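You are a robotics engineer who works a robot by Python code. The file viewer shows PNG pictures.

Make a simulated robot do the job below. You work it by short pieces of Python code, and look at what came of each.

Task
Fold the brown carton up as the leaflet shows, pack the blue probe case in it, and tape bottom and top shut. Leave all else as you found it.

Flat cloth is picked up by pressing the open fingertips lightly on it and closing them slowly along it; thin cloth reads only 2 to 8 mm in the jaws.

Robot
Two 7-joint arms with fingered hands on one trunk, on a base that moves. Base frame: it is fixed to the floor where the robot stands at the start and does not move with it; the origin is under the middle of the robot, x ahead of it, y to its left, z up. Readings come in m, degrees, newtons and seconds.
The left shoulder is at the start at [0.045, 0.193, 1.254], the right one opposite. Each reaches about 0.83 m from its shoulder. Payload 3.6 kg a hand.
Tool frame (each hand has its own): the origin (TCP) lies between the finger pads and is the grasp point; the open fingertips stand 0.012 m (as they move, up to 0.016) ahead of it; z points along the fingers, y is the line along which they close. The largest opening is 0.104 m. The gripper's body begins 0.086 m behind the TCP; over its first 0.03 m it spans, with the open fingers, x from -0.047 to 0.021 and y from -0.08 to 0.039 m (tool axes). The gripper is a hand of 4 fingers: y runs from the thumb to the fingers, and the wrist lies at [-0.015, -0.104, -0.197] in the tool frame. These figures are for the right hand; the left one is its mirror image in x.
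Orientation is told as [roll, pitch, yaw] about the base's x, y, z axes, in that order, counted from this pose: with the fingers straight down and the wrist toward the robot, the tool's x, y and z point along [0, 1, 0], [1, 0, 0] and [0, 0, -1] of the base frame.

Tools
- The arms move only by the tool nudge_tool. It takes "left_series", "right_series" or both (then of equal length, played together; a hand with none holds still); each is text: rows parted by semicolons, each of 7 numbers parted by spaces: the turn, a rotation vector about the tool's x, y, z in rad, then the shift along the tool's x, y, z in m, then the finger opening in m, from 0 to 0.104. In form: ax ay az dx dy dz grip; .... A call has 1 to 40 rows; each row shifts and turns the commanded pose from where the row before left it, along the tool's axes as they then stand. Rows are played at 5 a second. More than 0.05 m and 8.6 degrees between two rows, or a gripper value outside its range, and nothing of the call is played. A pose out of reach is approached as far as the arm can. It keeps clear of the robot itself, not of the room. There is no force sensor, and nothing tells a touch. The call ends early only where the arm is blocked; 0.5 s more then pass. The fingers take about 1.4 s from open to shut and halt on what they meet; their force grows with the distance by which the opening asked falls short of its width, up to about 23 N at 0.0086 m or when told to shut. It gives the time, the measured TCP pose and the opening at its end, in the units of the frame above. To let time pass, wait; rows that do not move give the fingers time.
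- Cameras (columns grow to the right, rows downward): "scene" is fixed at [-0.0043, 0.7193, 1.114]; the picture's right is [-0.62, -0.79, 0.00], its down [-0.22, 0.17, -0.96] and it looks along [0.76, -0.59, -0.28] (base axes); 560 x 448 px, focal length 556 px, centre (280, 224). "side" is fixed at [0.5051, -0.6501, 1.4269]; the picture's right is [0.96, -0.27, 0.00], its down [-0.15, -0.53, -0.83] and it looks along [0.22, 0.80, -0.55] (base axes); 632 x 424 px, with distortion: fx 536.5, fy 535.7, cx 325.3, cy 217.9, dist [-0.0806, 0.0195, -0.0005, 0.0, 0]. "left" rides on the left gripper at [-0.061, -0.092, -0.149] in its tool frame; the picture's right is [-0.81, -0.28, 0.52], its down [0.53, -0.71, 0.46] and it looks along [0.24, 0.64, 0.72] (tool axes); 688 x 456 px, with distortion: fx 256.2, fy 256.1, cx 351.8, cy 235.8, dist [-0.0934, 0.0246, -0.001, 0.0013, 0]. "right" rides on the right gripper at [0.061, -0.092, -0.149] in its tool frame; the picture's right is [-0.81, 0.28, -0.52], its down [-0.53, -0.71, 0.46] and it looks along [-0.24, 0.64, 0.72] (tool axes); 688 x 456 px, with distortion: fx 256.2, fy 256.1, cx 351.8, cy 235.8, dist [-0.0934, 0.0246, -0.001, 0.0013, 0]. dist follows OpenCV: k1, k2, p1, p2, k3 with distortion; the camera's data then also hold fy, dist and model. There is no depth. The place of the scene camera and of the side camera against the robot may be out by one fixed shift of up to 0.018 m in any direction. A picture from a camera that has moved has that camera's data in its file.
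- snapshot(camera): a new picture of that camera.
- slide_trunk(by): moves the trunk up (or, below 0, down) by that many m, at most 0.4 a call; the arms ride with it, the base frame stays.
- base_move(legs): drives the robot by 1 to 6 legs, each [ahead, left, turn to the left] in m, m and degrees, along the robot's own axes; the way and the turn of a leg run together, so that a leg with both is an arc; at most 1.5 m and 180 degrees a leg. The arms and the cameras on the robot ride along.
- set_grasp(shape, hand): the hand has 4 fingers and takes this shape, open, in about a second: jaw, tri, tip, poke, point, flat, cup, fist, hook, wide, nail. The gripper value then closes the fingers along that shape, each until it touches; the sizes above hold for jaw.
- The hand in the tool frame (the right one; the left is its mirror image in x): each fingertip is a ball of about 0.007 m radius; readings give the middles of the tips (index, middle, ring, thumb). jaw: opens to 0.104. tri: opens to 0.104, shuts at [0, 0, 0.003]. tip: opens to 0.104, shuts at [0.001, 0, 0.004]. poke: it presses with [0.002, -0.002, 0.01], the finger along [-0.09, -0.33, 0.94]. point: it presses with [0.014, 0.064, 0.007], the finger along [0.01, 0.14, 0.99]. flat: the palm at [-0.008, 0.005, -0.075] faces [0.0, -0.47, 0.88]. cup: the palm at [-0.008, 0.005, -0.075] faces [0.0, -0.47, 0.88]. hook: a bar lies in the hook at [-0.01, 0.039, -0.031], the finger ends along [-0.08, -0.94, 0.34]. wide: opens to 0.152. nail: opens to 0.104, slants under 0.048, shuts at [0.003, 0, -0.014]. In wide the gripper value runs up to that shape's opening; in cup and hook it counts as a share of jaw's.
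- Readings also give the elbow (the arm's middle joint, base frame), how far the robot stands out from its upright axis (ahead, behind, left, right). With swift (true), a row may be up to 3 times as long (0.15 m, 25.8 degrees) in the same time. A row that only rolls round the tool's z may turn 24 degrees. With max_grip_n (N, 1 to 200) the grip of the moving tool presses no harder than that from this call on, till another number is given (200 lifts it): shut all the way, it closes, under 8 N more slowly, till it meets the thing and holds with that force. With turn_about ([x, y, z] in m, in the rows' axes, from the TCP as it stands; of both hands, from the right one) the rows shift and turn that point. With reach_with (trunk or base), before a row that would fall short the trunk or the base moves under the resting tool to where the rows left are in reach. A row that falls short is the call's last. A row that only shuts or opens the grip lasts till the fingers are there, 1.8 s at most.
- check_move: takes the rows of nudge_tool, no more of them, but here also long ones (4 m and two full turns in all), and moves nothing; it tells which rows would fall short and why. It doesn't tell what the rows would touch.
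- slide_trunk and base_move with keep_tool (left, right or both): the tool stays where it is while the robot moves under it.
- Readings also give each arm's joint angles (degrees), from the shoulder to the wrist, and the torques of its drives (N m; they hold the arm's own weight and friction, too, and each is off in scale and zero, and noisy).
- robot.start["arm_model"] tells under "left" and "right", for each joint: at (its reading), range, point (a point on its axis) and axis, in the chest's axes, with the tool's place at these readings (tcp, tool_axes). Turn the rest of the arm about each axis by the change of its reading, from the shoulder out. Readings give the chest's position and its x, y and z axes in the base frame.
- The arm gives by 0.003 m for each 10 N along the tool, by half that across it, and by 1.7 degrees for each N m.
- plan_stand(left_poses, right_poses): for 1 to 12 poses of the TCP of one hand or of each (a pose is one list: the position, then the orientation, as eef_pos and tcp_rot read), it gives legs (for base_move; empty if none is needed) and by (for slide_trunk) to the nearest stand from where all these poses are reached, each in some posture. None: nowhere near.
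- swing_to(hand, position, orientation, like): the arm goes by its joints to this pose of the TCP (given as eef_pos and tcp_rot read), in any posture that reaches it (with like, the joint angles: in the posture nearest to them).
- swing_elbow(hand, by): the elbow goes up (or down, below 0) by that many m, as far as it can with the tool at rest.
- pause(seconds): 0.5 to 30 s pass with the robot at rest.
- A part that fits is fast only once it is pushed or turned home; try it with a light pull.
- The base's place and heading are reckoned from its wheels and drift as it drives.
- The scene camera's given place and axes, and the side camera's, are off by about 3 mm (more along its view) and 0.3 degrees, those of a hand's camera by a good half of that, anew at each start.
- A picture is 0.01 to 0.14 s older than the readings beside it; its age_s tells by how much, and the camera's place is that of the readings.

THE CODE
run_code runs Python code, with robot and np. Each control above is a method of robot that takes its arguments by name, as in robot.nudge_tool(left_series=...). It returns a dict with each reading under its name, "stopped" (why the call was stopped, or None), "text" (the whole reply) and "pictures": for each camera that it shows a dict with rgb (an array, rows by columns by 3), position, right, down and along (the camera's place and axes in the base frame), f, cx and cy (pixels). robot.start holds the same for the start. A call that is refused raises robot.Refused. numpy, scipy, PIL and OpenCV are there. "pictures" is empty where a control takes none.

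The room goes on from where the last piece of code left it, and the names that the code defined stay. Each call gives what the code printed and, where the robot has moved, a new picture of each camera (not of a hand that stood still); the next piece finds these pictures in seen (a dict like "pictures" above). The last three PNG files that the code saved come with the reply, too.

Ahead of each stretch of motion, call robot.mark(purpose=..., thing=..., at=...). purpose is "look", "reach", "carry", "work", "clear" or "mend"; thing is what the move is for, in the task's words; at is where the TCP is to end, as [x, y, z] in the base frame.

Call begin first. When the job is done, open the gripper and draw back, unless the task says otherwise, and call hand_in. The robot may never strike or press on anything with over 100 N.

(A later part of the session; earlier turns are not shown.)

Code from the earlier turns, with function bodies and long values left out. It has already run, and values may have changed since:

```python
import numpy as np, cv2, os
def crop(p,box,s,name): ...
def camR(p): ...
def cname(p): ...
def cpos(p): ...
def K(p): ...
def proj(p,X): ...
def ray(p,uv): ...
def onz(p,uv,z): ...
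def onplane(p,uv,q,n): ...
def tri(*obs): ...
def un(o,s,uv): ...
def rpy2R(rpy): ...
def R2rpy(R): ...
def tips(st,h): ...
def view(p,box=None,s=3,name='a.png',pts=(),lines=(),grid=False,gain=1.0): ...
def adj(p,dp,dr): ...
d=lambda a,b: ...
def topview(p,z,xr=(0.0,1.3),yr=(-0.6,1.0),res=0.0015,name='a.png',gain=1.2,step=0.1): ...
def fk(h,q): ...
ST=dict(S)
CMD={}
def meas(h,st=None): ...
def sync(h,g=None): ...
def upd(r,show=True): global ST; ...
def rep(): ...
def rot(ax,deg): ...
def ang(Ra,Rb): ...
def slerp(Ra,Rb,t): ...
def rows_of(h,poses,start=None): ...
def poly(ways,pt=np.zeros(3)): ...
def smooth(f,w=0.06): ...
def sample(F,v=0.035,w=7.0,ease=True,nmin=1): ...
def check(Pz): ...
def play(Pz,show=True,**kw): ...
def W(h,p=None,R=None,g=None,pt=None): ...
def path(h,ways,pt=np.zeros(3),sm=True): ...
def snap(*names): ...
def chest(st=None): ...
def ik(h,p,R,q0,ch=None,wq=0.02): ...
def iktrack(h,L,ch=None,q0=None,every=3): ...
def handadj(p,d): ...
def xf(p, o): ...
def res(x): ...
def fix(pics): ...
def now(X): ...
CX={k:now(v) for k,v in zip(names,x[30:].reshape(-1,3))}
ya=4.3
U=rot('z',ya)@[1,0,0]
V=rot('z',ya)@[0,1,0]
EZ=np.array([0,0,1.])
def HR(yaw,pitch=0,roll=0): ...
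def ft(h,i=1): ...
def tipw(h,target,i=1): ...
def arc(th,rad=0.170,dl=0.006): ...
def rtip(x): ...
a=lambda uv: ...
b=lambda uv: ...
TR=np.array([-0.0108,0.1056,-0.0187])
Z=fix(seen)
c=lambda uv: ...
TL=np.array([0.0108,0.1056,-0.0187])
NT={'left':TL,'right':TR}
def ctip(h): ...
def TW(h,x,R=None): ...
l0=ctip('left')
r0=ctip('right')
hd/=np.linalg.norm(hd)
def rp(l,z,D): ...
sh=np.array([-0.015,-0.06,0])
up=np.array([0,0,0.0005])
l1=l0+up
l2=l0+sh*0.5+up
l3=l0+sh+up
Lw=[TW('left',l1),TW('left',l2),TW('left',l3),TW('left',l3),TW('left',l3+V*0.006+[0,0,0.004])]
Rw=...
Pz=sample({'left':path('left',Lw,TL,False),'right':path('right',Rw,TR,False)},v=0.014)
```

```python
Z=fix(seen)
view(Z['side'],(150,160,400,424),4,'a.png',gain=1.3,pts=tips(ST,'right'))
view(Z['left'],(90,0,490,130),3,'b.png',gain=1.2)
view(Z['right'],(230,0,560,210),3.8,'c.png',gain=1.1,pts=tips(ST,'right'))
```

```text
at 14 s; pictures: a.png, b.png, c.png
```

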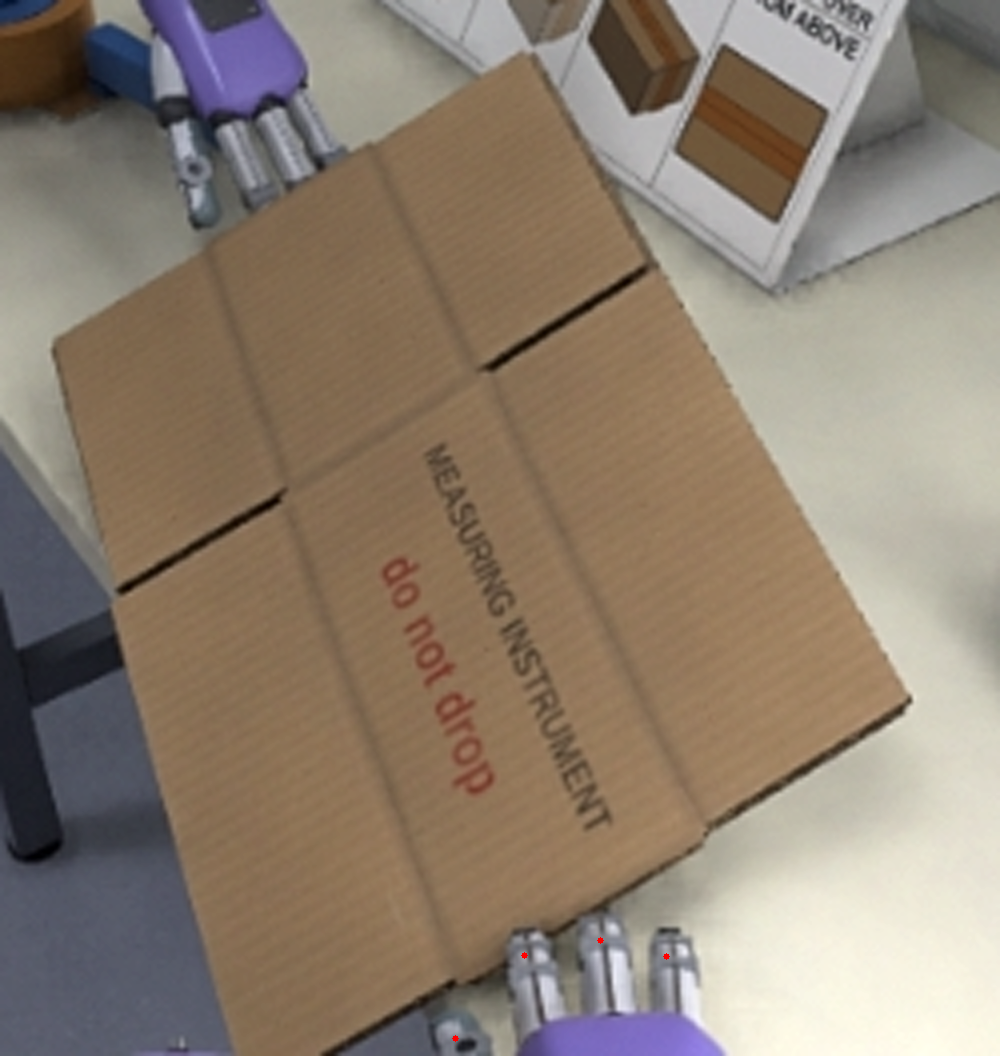

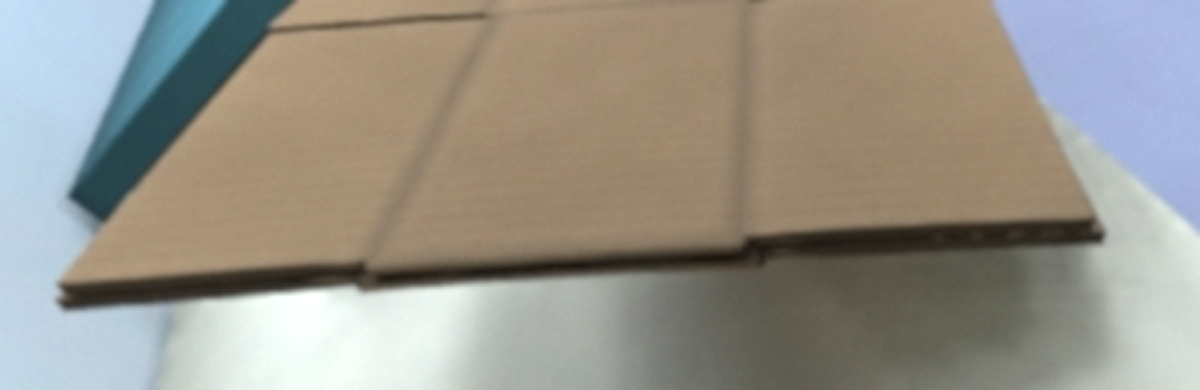

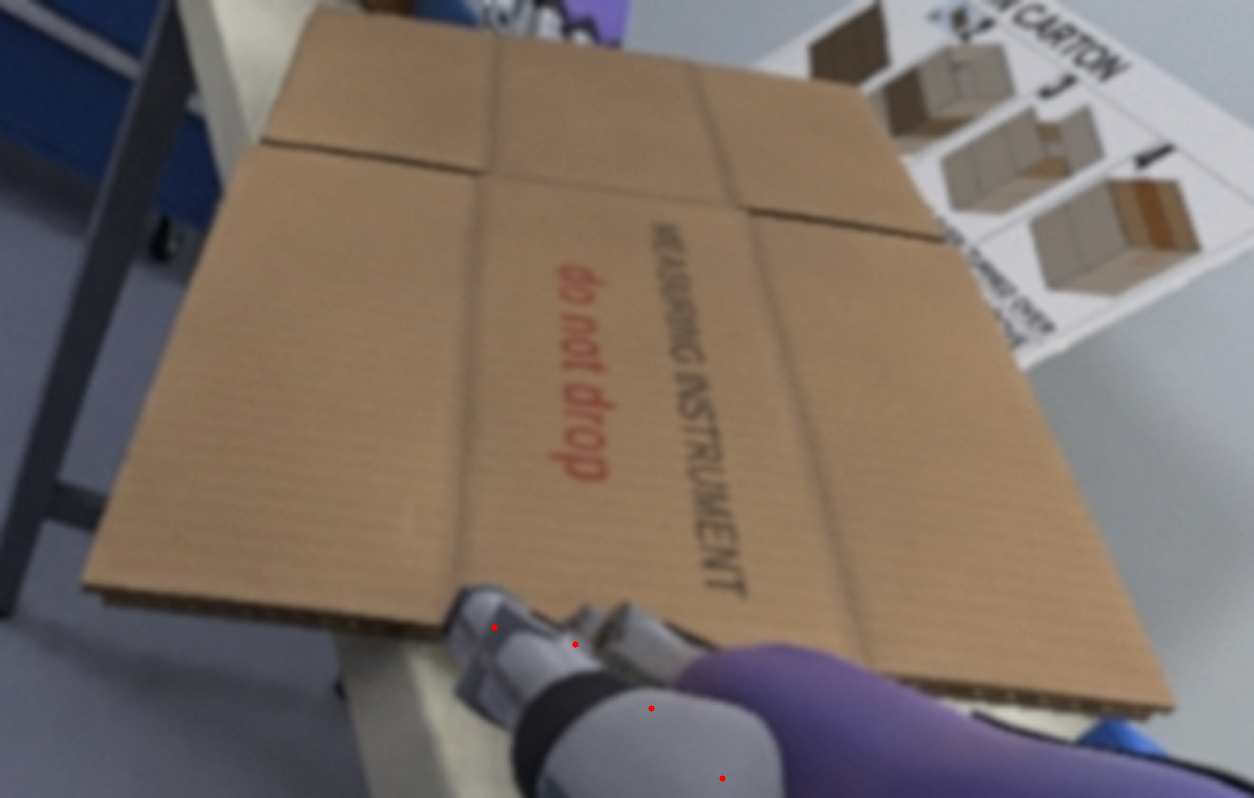

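```python
a=lambda uv:(Z['side'],un((150,160),4,uv));b=lambda uv:(Z['left'],un((90,0),3,uv));c=lambda uv:(Z['right'],un((230,0),3.8,uv))
TN=np.array([0.931,0.365,0])
for k,o in dict(A=[a((530,53)),b((62,285)),c((860,85))],B=[a((54,342)),b((1095,217)),c((320,10))],D=[a((910,700)),c((1175,708))],sfi=[a((483,370)),c((745,207)),b((490,14))],sni=[a((283,492)),c((483,174))],rf=[a((708,832)),c((875,672))]).items():
    X,e=tri(*o);print(k,X,e,X@TN)
print(tips(ST,'right')@TN)
```

```text
A [0.6629 0.2327 0.9272] [array([-0.5,  0. ]), array([-1.8, -1. ]), array([-0.1,  0.9])] 0.7021384935513374
B [0.4255 0.2186 0.8115] [array([ 0.5, -0.1]), array([-2.5,  1.4]), array([-1.3, -1.2])] 0.47594900799990547
D [ 0.7194 -0.1601  0.873 ] [array([0.5, 0.5]), array([-0.2, -1. ])] 0.6113466284306223
sfi [0.6086 0.0654 0.8715] [array([-0.1,  0.7]), array([-0.5, -0.4]), array([-1.4, -0. ])] 0.5904955654193026
sni [0.5205 0.0645 0.8254] [array([ 0.3, -0. ]), array([-0.3, -0.3])] 0.5081445920018418
rf [ 0.6442 -0.1673  0.8361] [array([-0., -0.]), array([0., 0.])] 0.538682994449899
[0.4703 0.4977 0.5119 0.4293]
at 14 s; pictures: none, as the robot has not moved
```

```python
view(Z['side'],(245,360,345,424),12,'a.png',gain=1.5,pts=tips(ST,'right'))
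view(Z['right'],(320,135,440,210),10,'b.png',gain=1.3,pts=tips(ST,'right'))
view(Z['scene'],(240,240,450,340),6,'c.png',gain=1.5,pts=tips(ST,'left'))
print(ST['text'])
```

```text
t: 14.2
left_eef_pos: [0.5134, 0.3629, 0.7908]
left_tcp_rot: [0.1, 10.1, -63.8]
left_finger_gap: 0.0
left_shape: flat
left_fingertips: [[-0.0113, 0.0931, -0.0199], [0.0093, 0.1077, -0.022], [0.0332, 0.0984, -0.0242], [-0.0393, 0.0556, -0.0471]]
left_joint angles: [27.9, 38.0, -15.0, 94.6, 62.2, -79.4, -60.8]
left_joint torques: [8.91, 7.27, 5.59, 4.78, 0.64, 0.23, 0.15]
left_elbow: [0.209, 0.4363, 1.0112]
right_eef_pos: [0.5753, -0.2752, 0.7675]
right_tcp_rot: [0.6, -6.0, 79.7]
right_finger_gap: 0.0
right_shape: flat
right_fingertips: [[0.0174, 0.098, -0.0283], [-0.0092, 0.1065, -0.0215], [-0.0317, 0.0973, -0.0237], [0.0399, 0.0578, -0.0464]]
right_joint angles: [15.4, 46.0, 3.0, 72.9, 91.8, -76.9, -94.5]
right_joint torques: [4.8, 11.6, 2.8, 3.8, -0.38, 1.16, -0.05]
right_elbow: [0.2952, -0.3556, 1.0365]
left joints allow a turn about the tool's z of: [150.0, -100.0]
right joints allow a turn about the tool's z of: [130.0, -110.0]
trunk travel left (down, up): [-0.479, 0.057]
robot x, y, heading: [0.1641, 0.0431, 10.1]
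stands out: [0.469, 0.26, 0.452, 0.58]
chest position: [0.1893, 0.0493, 1.2601]
chest axes: [[0.9308, 0.1654, -0.326], [-0.1751, 0.9846, -0.0003], [0.3209, 0.0573, 0.9454]]
at 14 s; pictures: a.png, b.png, c.png
```

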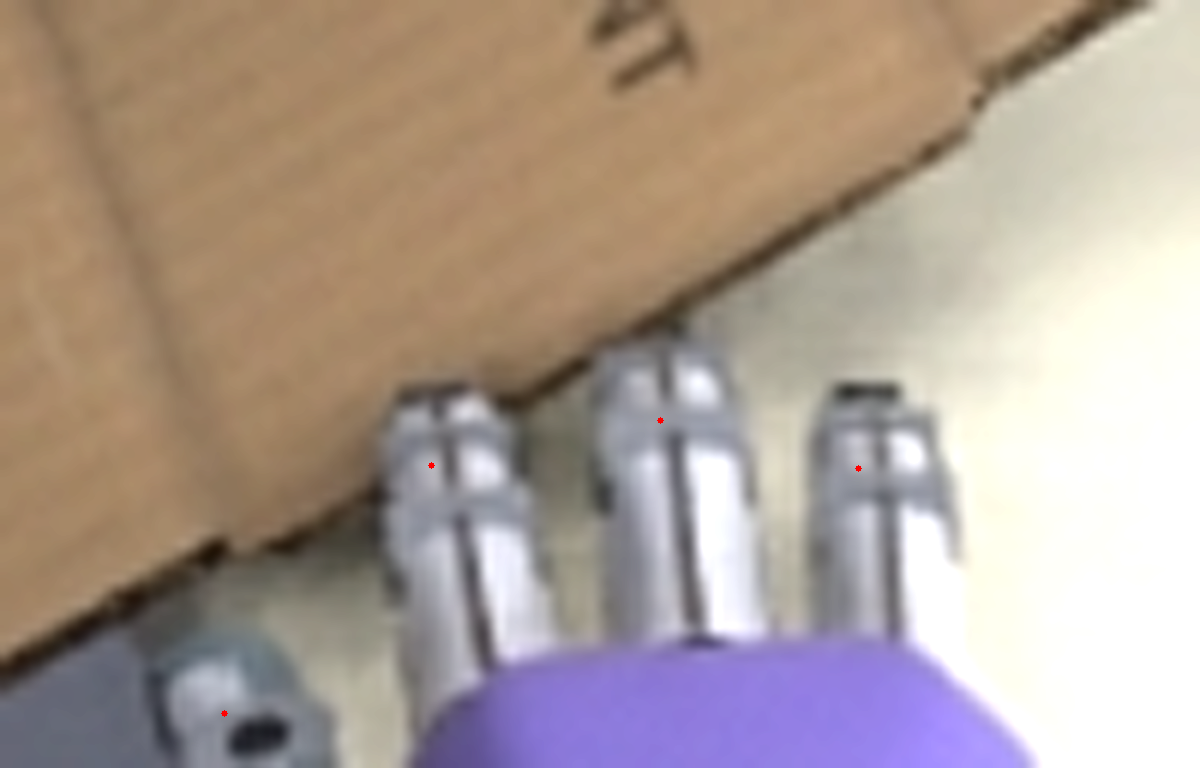

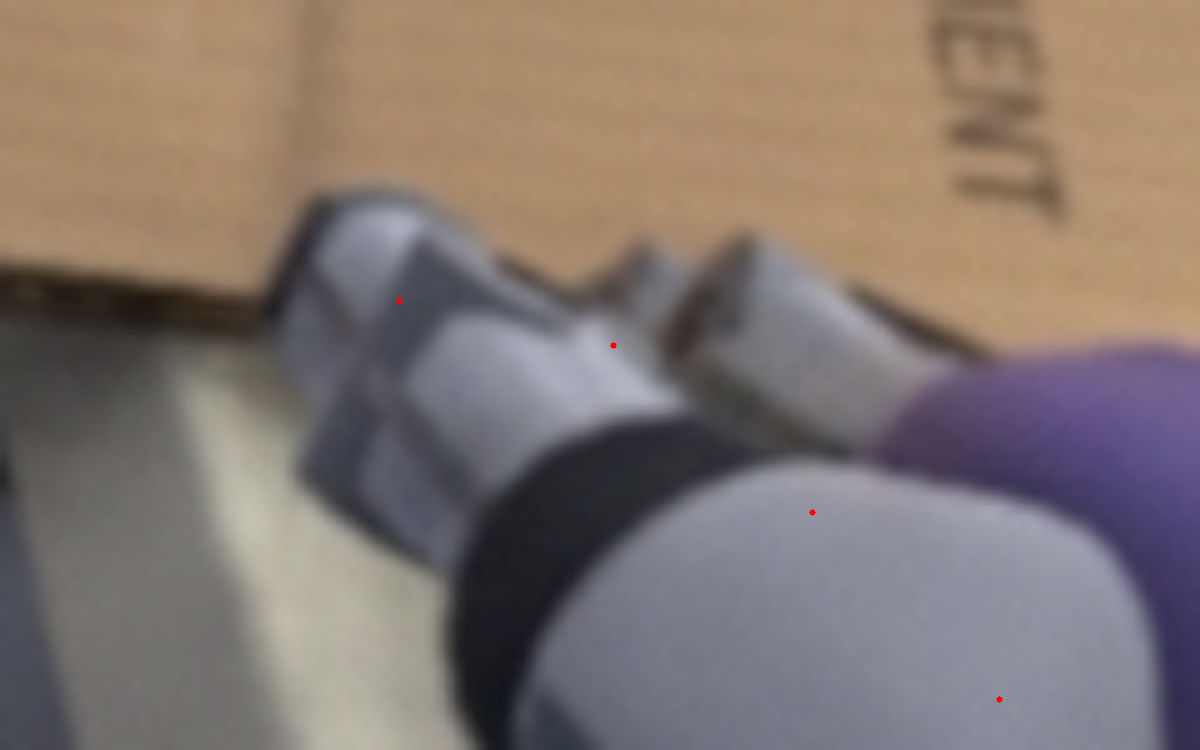

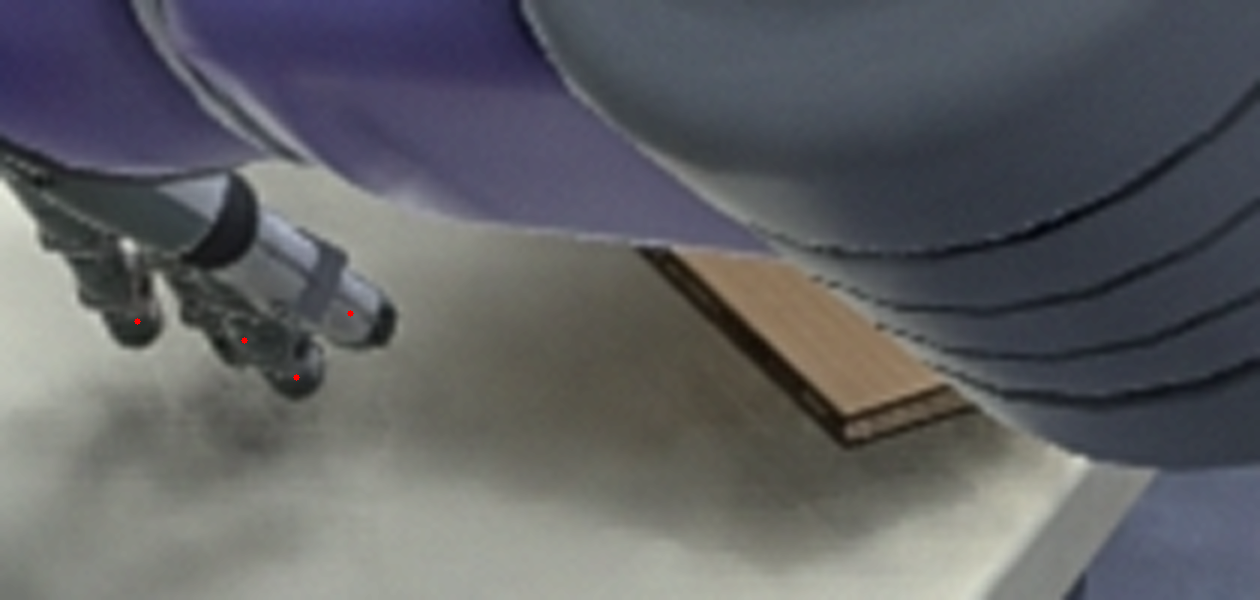

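```python
r0=ctip('right');R_=CMD['right'][1]
Rw=[TW('right',r0+[0,0.002,0.001],rot(V,15)@R_),TW('right',r0+[0,0.002,0.004],rot(V,30)@R_),TW('right',r0+[0,-0.015,0.006],rot(V,32)@R_)]
Pz=sample({'right':path('right',Rw,TR,False)},v=0.008,w=4.5)
robot.mark(purpose='mend',thing='brown carton',at=list(map(float,Pz['right'][-1][0])))
iktrack('right',Pz['right'])
play(Pz)
print(tips(ST,'right'),ST['right_fingertips'],ST['right_joint torques'])
```

```text
right 0 [ 17.  46.   2.  72.  91. -78. -93.] err 0.0 elbow [ 0.3  -0.36  1.04] wrist [ 0.57 -0.4   0.95]
right 3 [ 27.  47.  -6.  65.  88. -87. -84.] err 0.0 elbow [ 0.34 -0.35  1.05] wrist [ 0.61 -0.39  0.96]
right 6 [ 40.  45. -13.  52.  85. -98. -79.] err 0.0 elbow [ 0.38 -0.33  1.05] wrist [ 0.65 -0.39  0.96]
right 9 [  45.   45.  -16.   44.   83. -102.  -82.] err 0.0 elbow [ 0.4  -0.33  1.06] wrist [ 0.66 -0.41  0.96]
t 16.9
left [0.5138 0.363  0.7912] [  0.1  10.2 -63.8] err mm [ 0.2 -1.6 -0.1] deg [ 0.2  0.  -0.1] gap 0.0 q [27.9, 38.0, -15.0, 94.7, 62.2, -79.4, -60.8]
right [ 0.5659 -0.2924  0.7941] [30.8  3.6 78.9] err mm [-1.3  1.4 -0. ] deg [-0.  -0.1 -0. ] gap 0.0 q [44.7, 45.0, -16.0, 44.8, 83.9, -101.4, -81.3]
[[ 0.5872 -0.1972  0.8156]
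 [ 0.6013 -0.1951  0.7946]
 [ 0.6233 -0.2044  0.7921]
 [ 0.5674 -0.2301  0.8506]] [[0.0119, 0.096, -0.025], [-0.0102, 0.1021, -0.0141], [-0.0317, 0.0973, -0.0237], [0.0399, 0.0578, -0.0464]] [10.42, 10.27, 1.66, 4.57, 0.7, -0.59, 0.06]
at 17 s; pictures: scene, right, side
```

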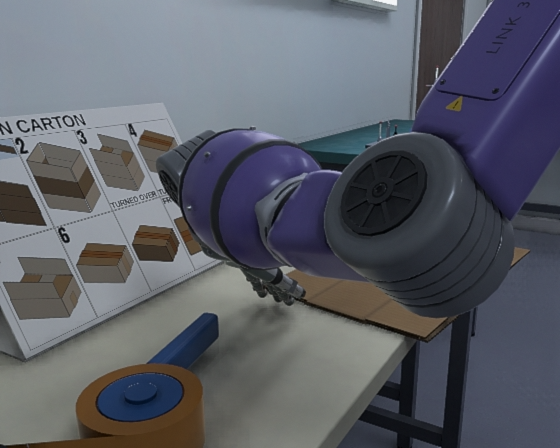

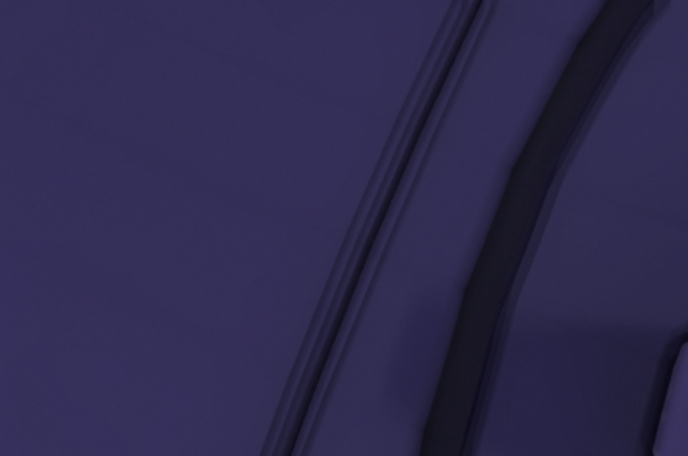

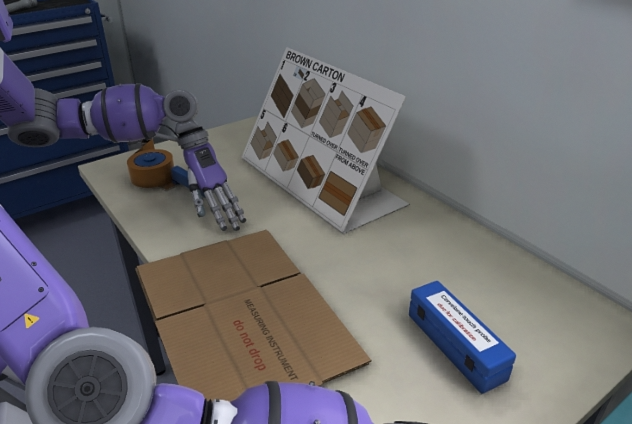

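```python
Z=snap()
def carton_flat(B,yaw):
    u=rot('z',yaw)@[1,0,0];v=rot('z',yaw)@[0,1,0];f=lambda a,b,z:np.array([*(B+u*a-v*b)[:2],z])
    return f
a=topview(Z['side'],0.789,(0.25,0.85),(-0.35,0.45),0.0008,'a.png',step=0.05)
b=topview(Z['scene'],0.789,(0.25,0.85),(-0.35,0.45),0.0008,'b.png',step=0.05)
view(Z['left'],None,1.8,'c.png')
for k,uv,z in[('B',(135.5,266.5),0.787),('A',(267,230),0.787),('D',(371,362),0.794)]: print(k,onz(Z['side'],uv,z))
print(tips(ST,'right'))
```

```text
B [0.3682 0.1986 0.787 ]
A [0.6296 0.2544 0.787 ]
D [ 0.7207 -0.1385  0.794 ]
[[ 0.5872 -0.1972  0.8156]
 [ 0.6013 -0.1951  0.7946]
 [ 0.6233 -0.2044  0.7921]
 [ 0.5674 -0.2301  0.8506]]
at 17 s; pictures: a.png, b.png, c.png
```

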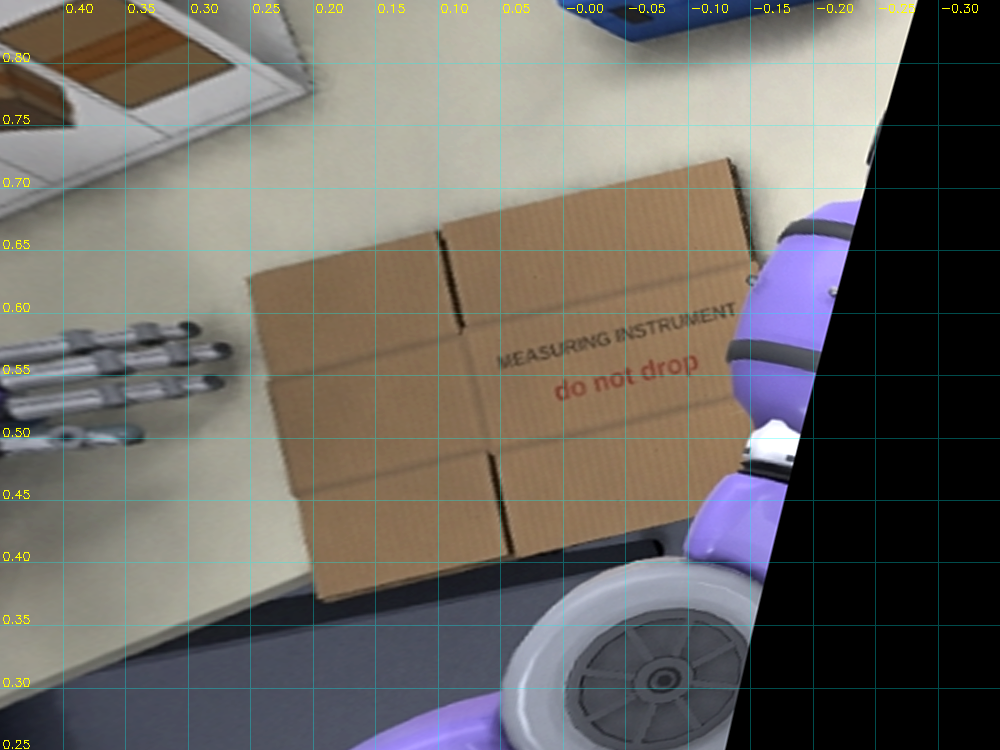

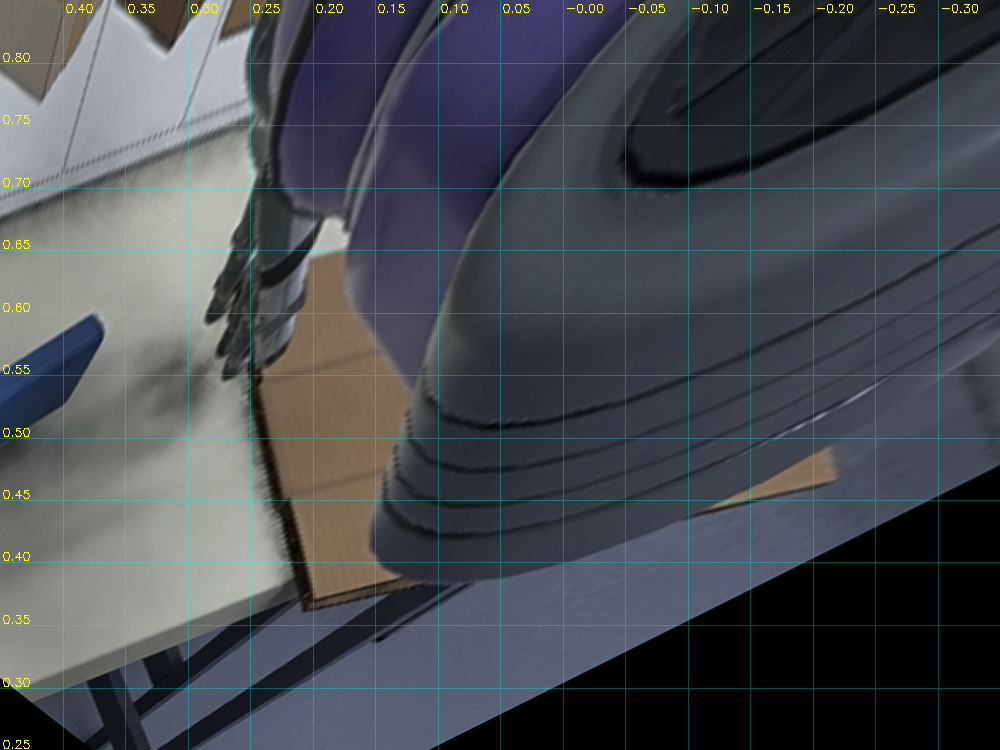

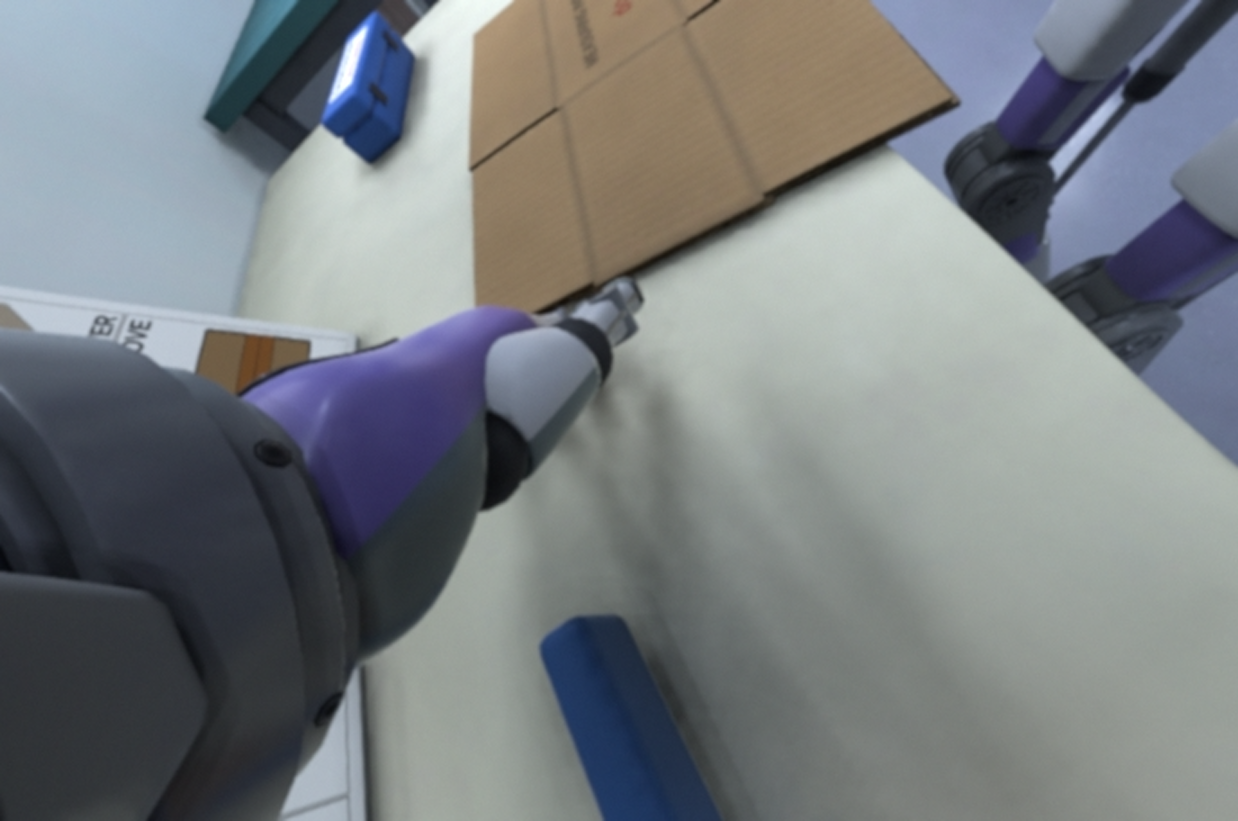

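```python
def setcarton(B,yaw):
    global ya,U,V,B0
    ya=yaw;U=rot('z',ya)@[1,0,0];V=rot('z',ya)@[0,1,0];B0=np.array([B[0],B[1],0.])
def cp(u,v,z): return B0+U*u-V*v+EZ*z    # u from the near edge, v from the left fold
setcarton((0.3655,0.2010),12.5)
print(cp(0.27,0.407,0.79),cp(0,0.407,0.79))
RLp=HR(ya-62,5)
Lw=[TW('left',cp(0.15,0.03,0.825),HR(-58,8)),TW('left',cp(0.14,0.15,0.82),RLp),TW('left',cp(0.135,0.170,0.802),RLp)]
RRb=HR(ya+70,-12)
Rw=[TW('right',cp(0.10,0.455,0.815),rot(V,15)@HR(ya+68,-8)),TW('right',cp(0.05,0.455,0.805),RRb),TW('right',cp(0.035,0.445,0.79),RRb)]
Pz=sample({'left':path('left',Lw,TL),'right':path('right',Rw,TR)},v=0.03)
Pz['left']+=[TW('left',cp(0.135,0.170,z),RLp) for z in(0.795,0.790)]+[TW('left',cp(0.135+d,0.170,0.789),RLp) for d in(0.005,0.018,0.032,0.042)]
Pz['right']+=[Pz['right'][-1]]*6
check(Pz)
robot.mark(purpose='work',thing='brown carton',at=list(map(float,Pz['left'][-1][0])))
play(Pz)
for h in('left','right'): print(tips(ST,h),ST[h+'_fingertips'],ST[h+'_joint torques'])
```

```text
[ 0.7172 -0.1379  0.79  ] [ 0.4536 -0.1964  0.79  ]
16 rows; check: every row is in reach
left fingertips at the last pose, as now bent (base frame): [[0.551, 0.067, 0.792], [0.575, 0.072, 0.79], [0.587, 0.092, 0.795], [0.505, 0.075, 0.821]]
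right fingertips at the last pose, as now bent (base frame): [[0.471, -0.233, 0.795], [0.495, -0.228, 0.785], [0.516, -0.237, 0.794], [0.438, -0.271, 0.808]]
t 20.6
left [0.4973 0.1447 0.7826] [  0.1   3.6 -49.9] err mm [-0.2 -2.9  3. ] deg [-1.  -1.  -0.4] gap 0.096 q [18.4, 17.9, -27.8, 111.9, 31.1, -72.5, -28.2]
right [ 0.4705 -0.3223  0.7499] [ -0.2 -12.   82.4] err mm [-1.8  0.7  0.1] deg [-0.  -0.2 -0.1] gap 0.0 q [-4.1, 45.1, 16.8, 72.4, 101.7, -81.7, -112.4]
[[0.5504 0.063  0.8018]
 [0.5746 0.0665 0.7975]
 [0.5869 0.0898 0.8006]
 [0.5048 0.0746 0.826 ]] [[-0.0119, 0.0953, -0.0253], [0.0088, 0.1084, -0.0217], [0.0332, 0.0984, -0.0242], [-0.0393, 0.0556, -0.0471]] [4.08, 1.76, 2.8, 3.29, -0.57, 0.03, 0.19]
[[ 0.4704 -0.2328  0.7943]
 [ 0.4934 -0.2265  0.7867]
 [ 0.5145 -0.2372  0.7934]
 [ 0.437  -0.2705  0.8072]] [[0.0119, 0.096, -0.025], [-0.0101, 0.1035, -0.0156], [-0.0324, 0.0972, -0.0237], [0.0399, 0.0578, -0.0464]] [1.91, 11.7, 2.32, 3.98, 1.02, -0.47, 0.08]
at 21 s; pictures: scene, right, left, side
```

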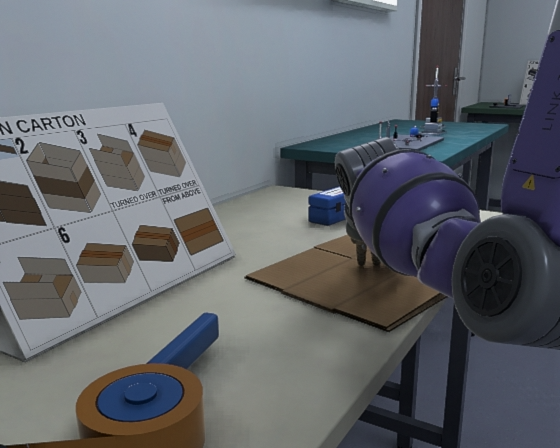

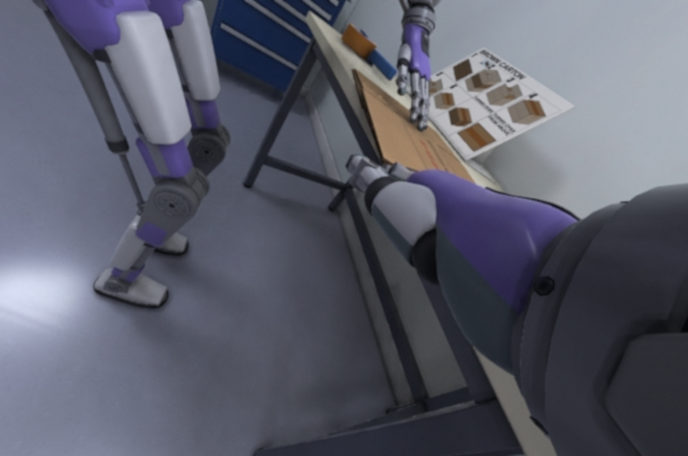

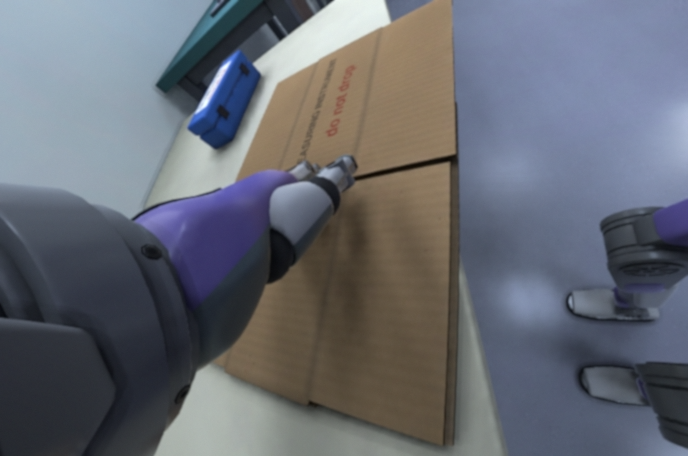

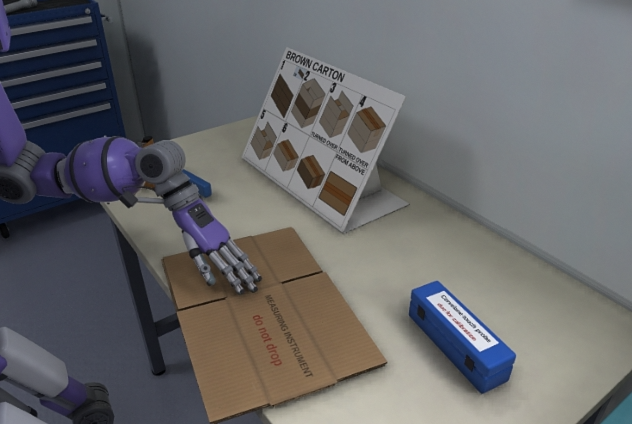

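```python
Z=fix(seen)
view(Z['side'],(150,215,400,424),5,'a.png',gain=1.3)
a=lambda uv:(Z['side'],un((150,215),5,uv))
topview(Z['side'],0.79,(0.3,0.85),(-0.3,0.35),0.0006,'b.png',step=0.05)
view(Z['left'],(330,0,500,456),2.4,'c.png',gain=1.3)
```

```text
at 21 s; pictures: a.png, b.png, c.png
```

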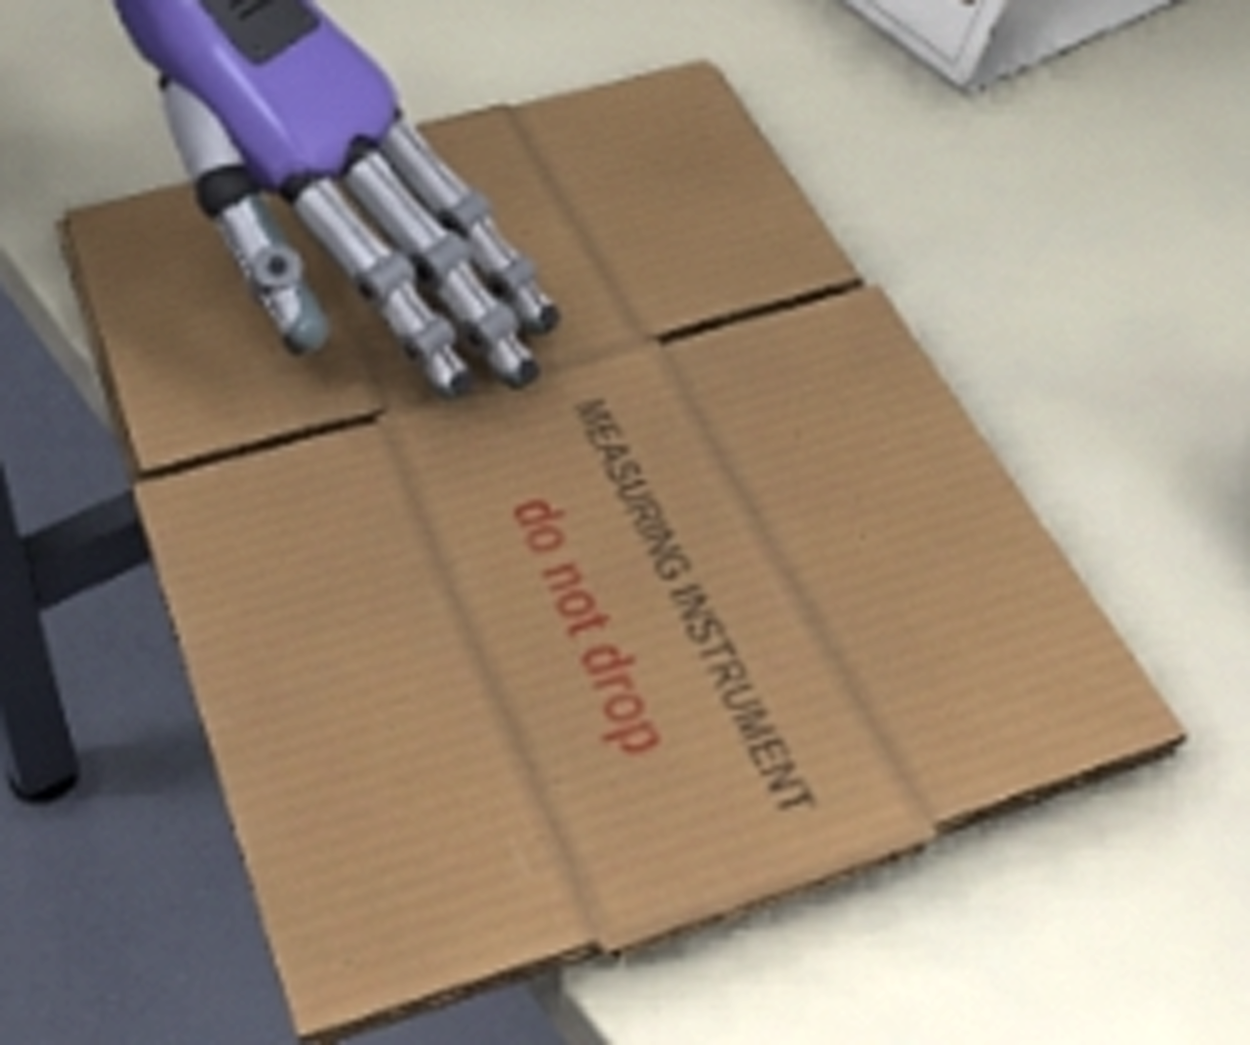

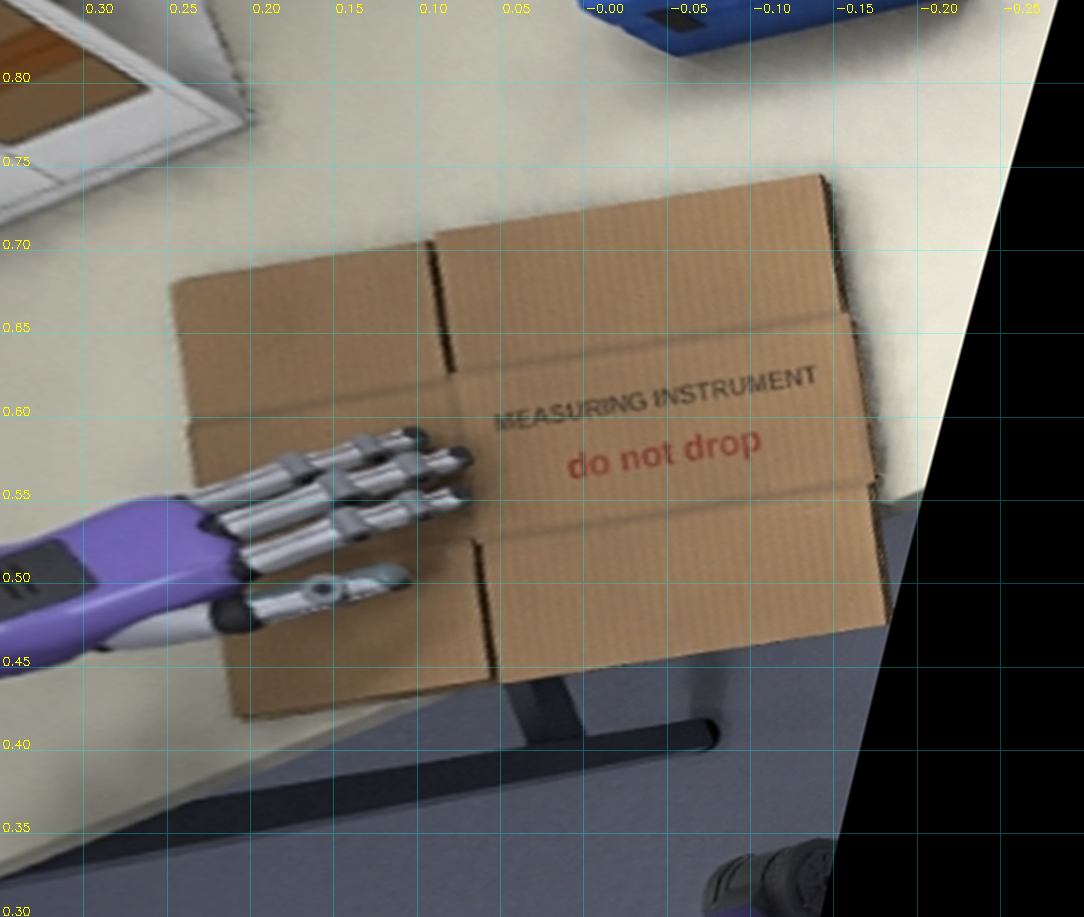

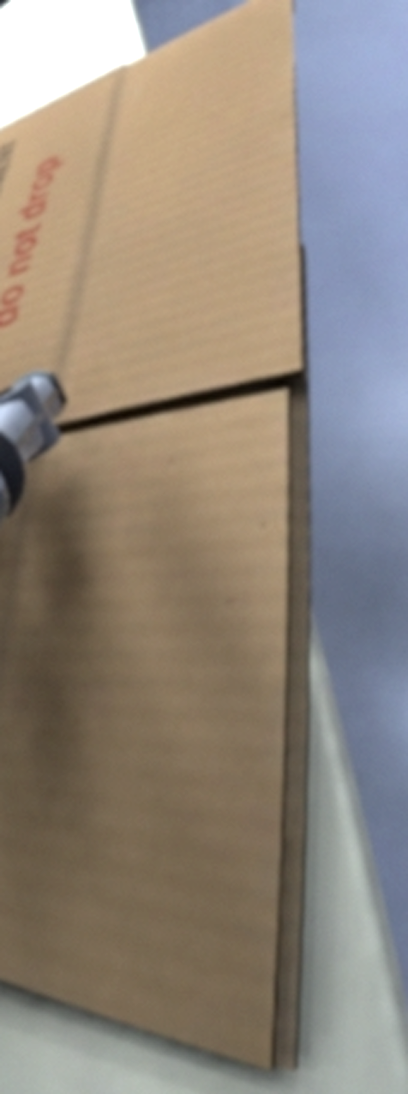

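```python
setcarton((0.4175,0.2205),8.2)
RG=np.array([-0.0322,0.0973,-0.0237])
RRb=HR(ya+72,-12)
def ringarc(a,rad=0.060): t=np.radians(a);return cp(0.085-rad*np.cos(t),0.377,0.785+rad*np.sin(t))
ways=[W('right',cp(0.028,0.445,0.760),RRb,pt=RG),W('right',cp(0.028,0.38,0.758),RRb,pt=RG)]+[W('right',ringarc(a),RRb,pt=RG) for a in(-15,0,15,30,45)]
Pz=sample({'right':path('right',ways,RG)},v=0.016)
n=len(Pz['right']);l=W('left',CMD['left'][0]-[0,0,0.003]);Pz['left']=[l]*n
check(Pz)
robot.mark(purpose='work',thing='brown carton',at=list(map(float,Pz['right'][-1][0])))
play(Pz)
for h in('left','right'): print(tips(ST,h),ST[h+'_fingertips'],ST[h+'_joint torques'])
```

```text
13 rows; check: every row is in reach
left fingertips at the last pose, as now bent (base frame): [[0.551, 0.065, 0.793], [0.575, 0.069, 0.789], [0.587, 0.092, 0.792], [0.505, 0.075, 0.818]]
right fingertips at the last pose, as now bent (base frame): [[0.469, -0.14, 0.829], [0.492, -0.135, 0.82], [0.513, -0.146, 0.828], [0.434, -0.177, 0.842]]
t 23.6
left [0.5035 0.146  0.7909] [  1.   -0.4 -48.7] err mm [ 6.  -1.6 14.3] deg [-3.4 -4.3  0.8] gap 0.0 q [16.6, 18.6, -26.2, 113.2, 32.6, -68.6, -29.1]
right [ 0.4643 -0.2333  0.7797] [  0.6 -11.5  79.4] err mm [-2.  -3.3 -4.3] deg [-0.4  0.7 -0.7] gap 0.0 q [-13.5, 41.6, 17.1, 97.9, 96.6, -70.9, -92.6]
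[[0.5603 0.064  0.8207]
 [0.5866 0.0741 0.8153]
 [0.5929 0.0938 0.8164]
 [0.5098 0.078  0.8377]] [[-0.011, 0.0993, -0.0293], [0.0154, 0.109, -0.0234], [0.0332, 0.0984, -0.0242], [-0.0393, 0.0556, -0.0471]] [-3.05, 2.76, -1.95, -3.14, -0.97, -2.99, -0.15]
[[ 0.4692 -0.1436  0.8235]
 [ 0.4925 -0.1385  0.8155]
 [ 0.512  -0.151   0.8192]
 [ 0.4343 -0.1796  0.8371]] [[0.0119, 0.096, -0.025], [-0.0101, 0.1035, -0.0156], [-0.0315, 0.0957, -0.0212], [0.0399, 0.0578, -0.0464]] [4.96, 7.8, 2.76, 11.4, 4.57, -0.47, -0.24]
at 24 s; pictures: scene, right, left, side
```

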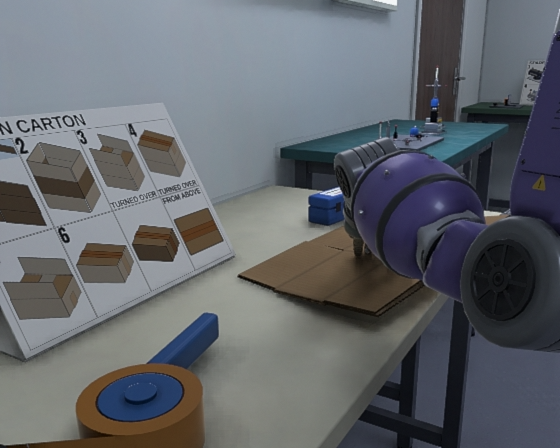

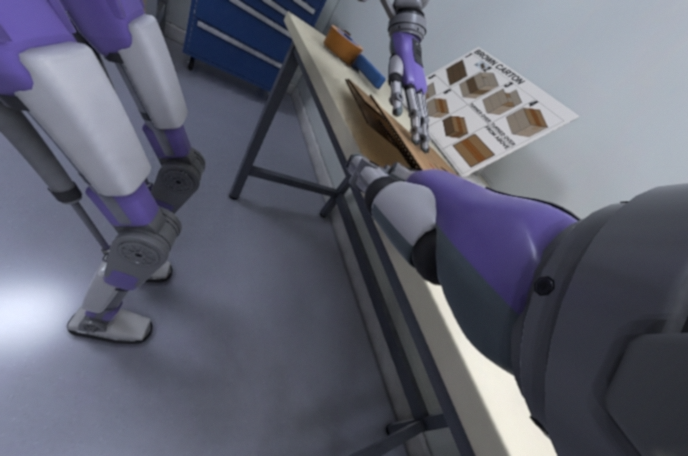

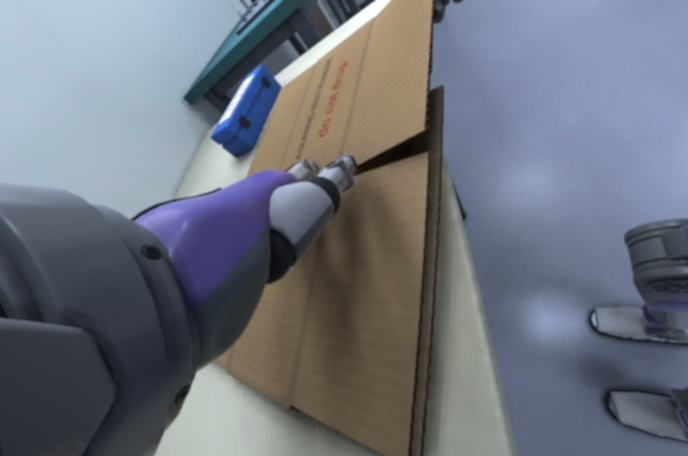

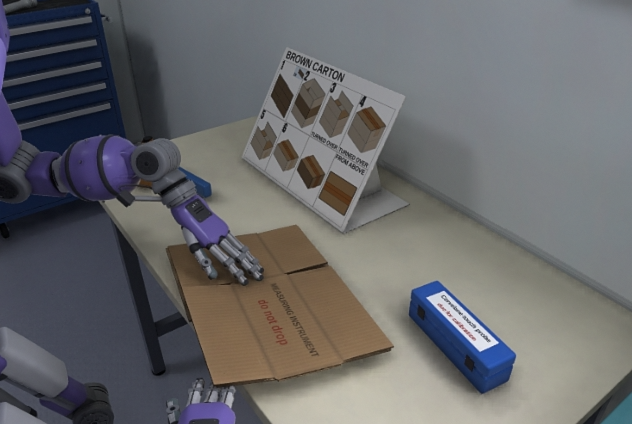

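```python
Z=fix(seen)
view(Z['side'],(150,215,400,424),5,'a.png',gain=1.3)
view(Z['left'],(300,0,500,230),5,'b.png',gain=1.3)
view(Z['right'],(330,60,470,190),8,'c.png',gain=1.5)
```

```text
at 24 s; pictures: a.png, b.png, c.png
```

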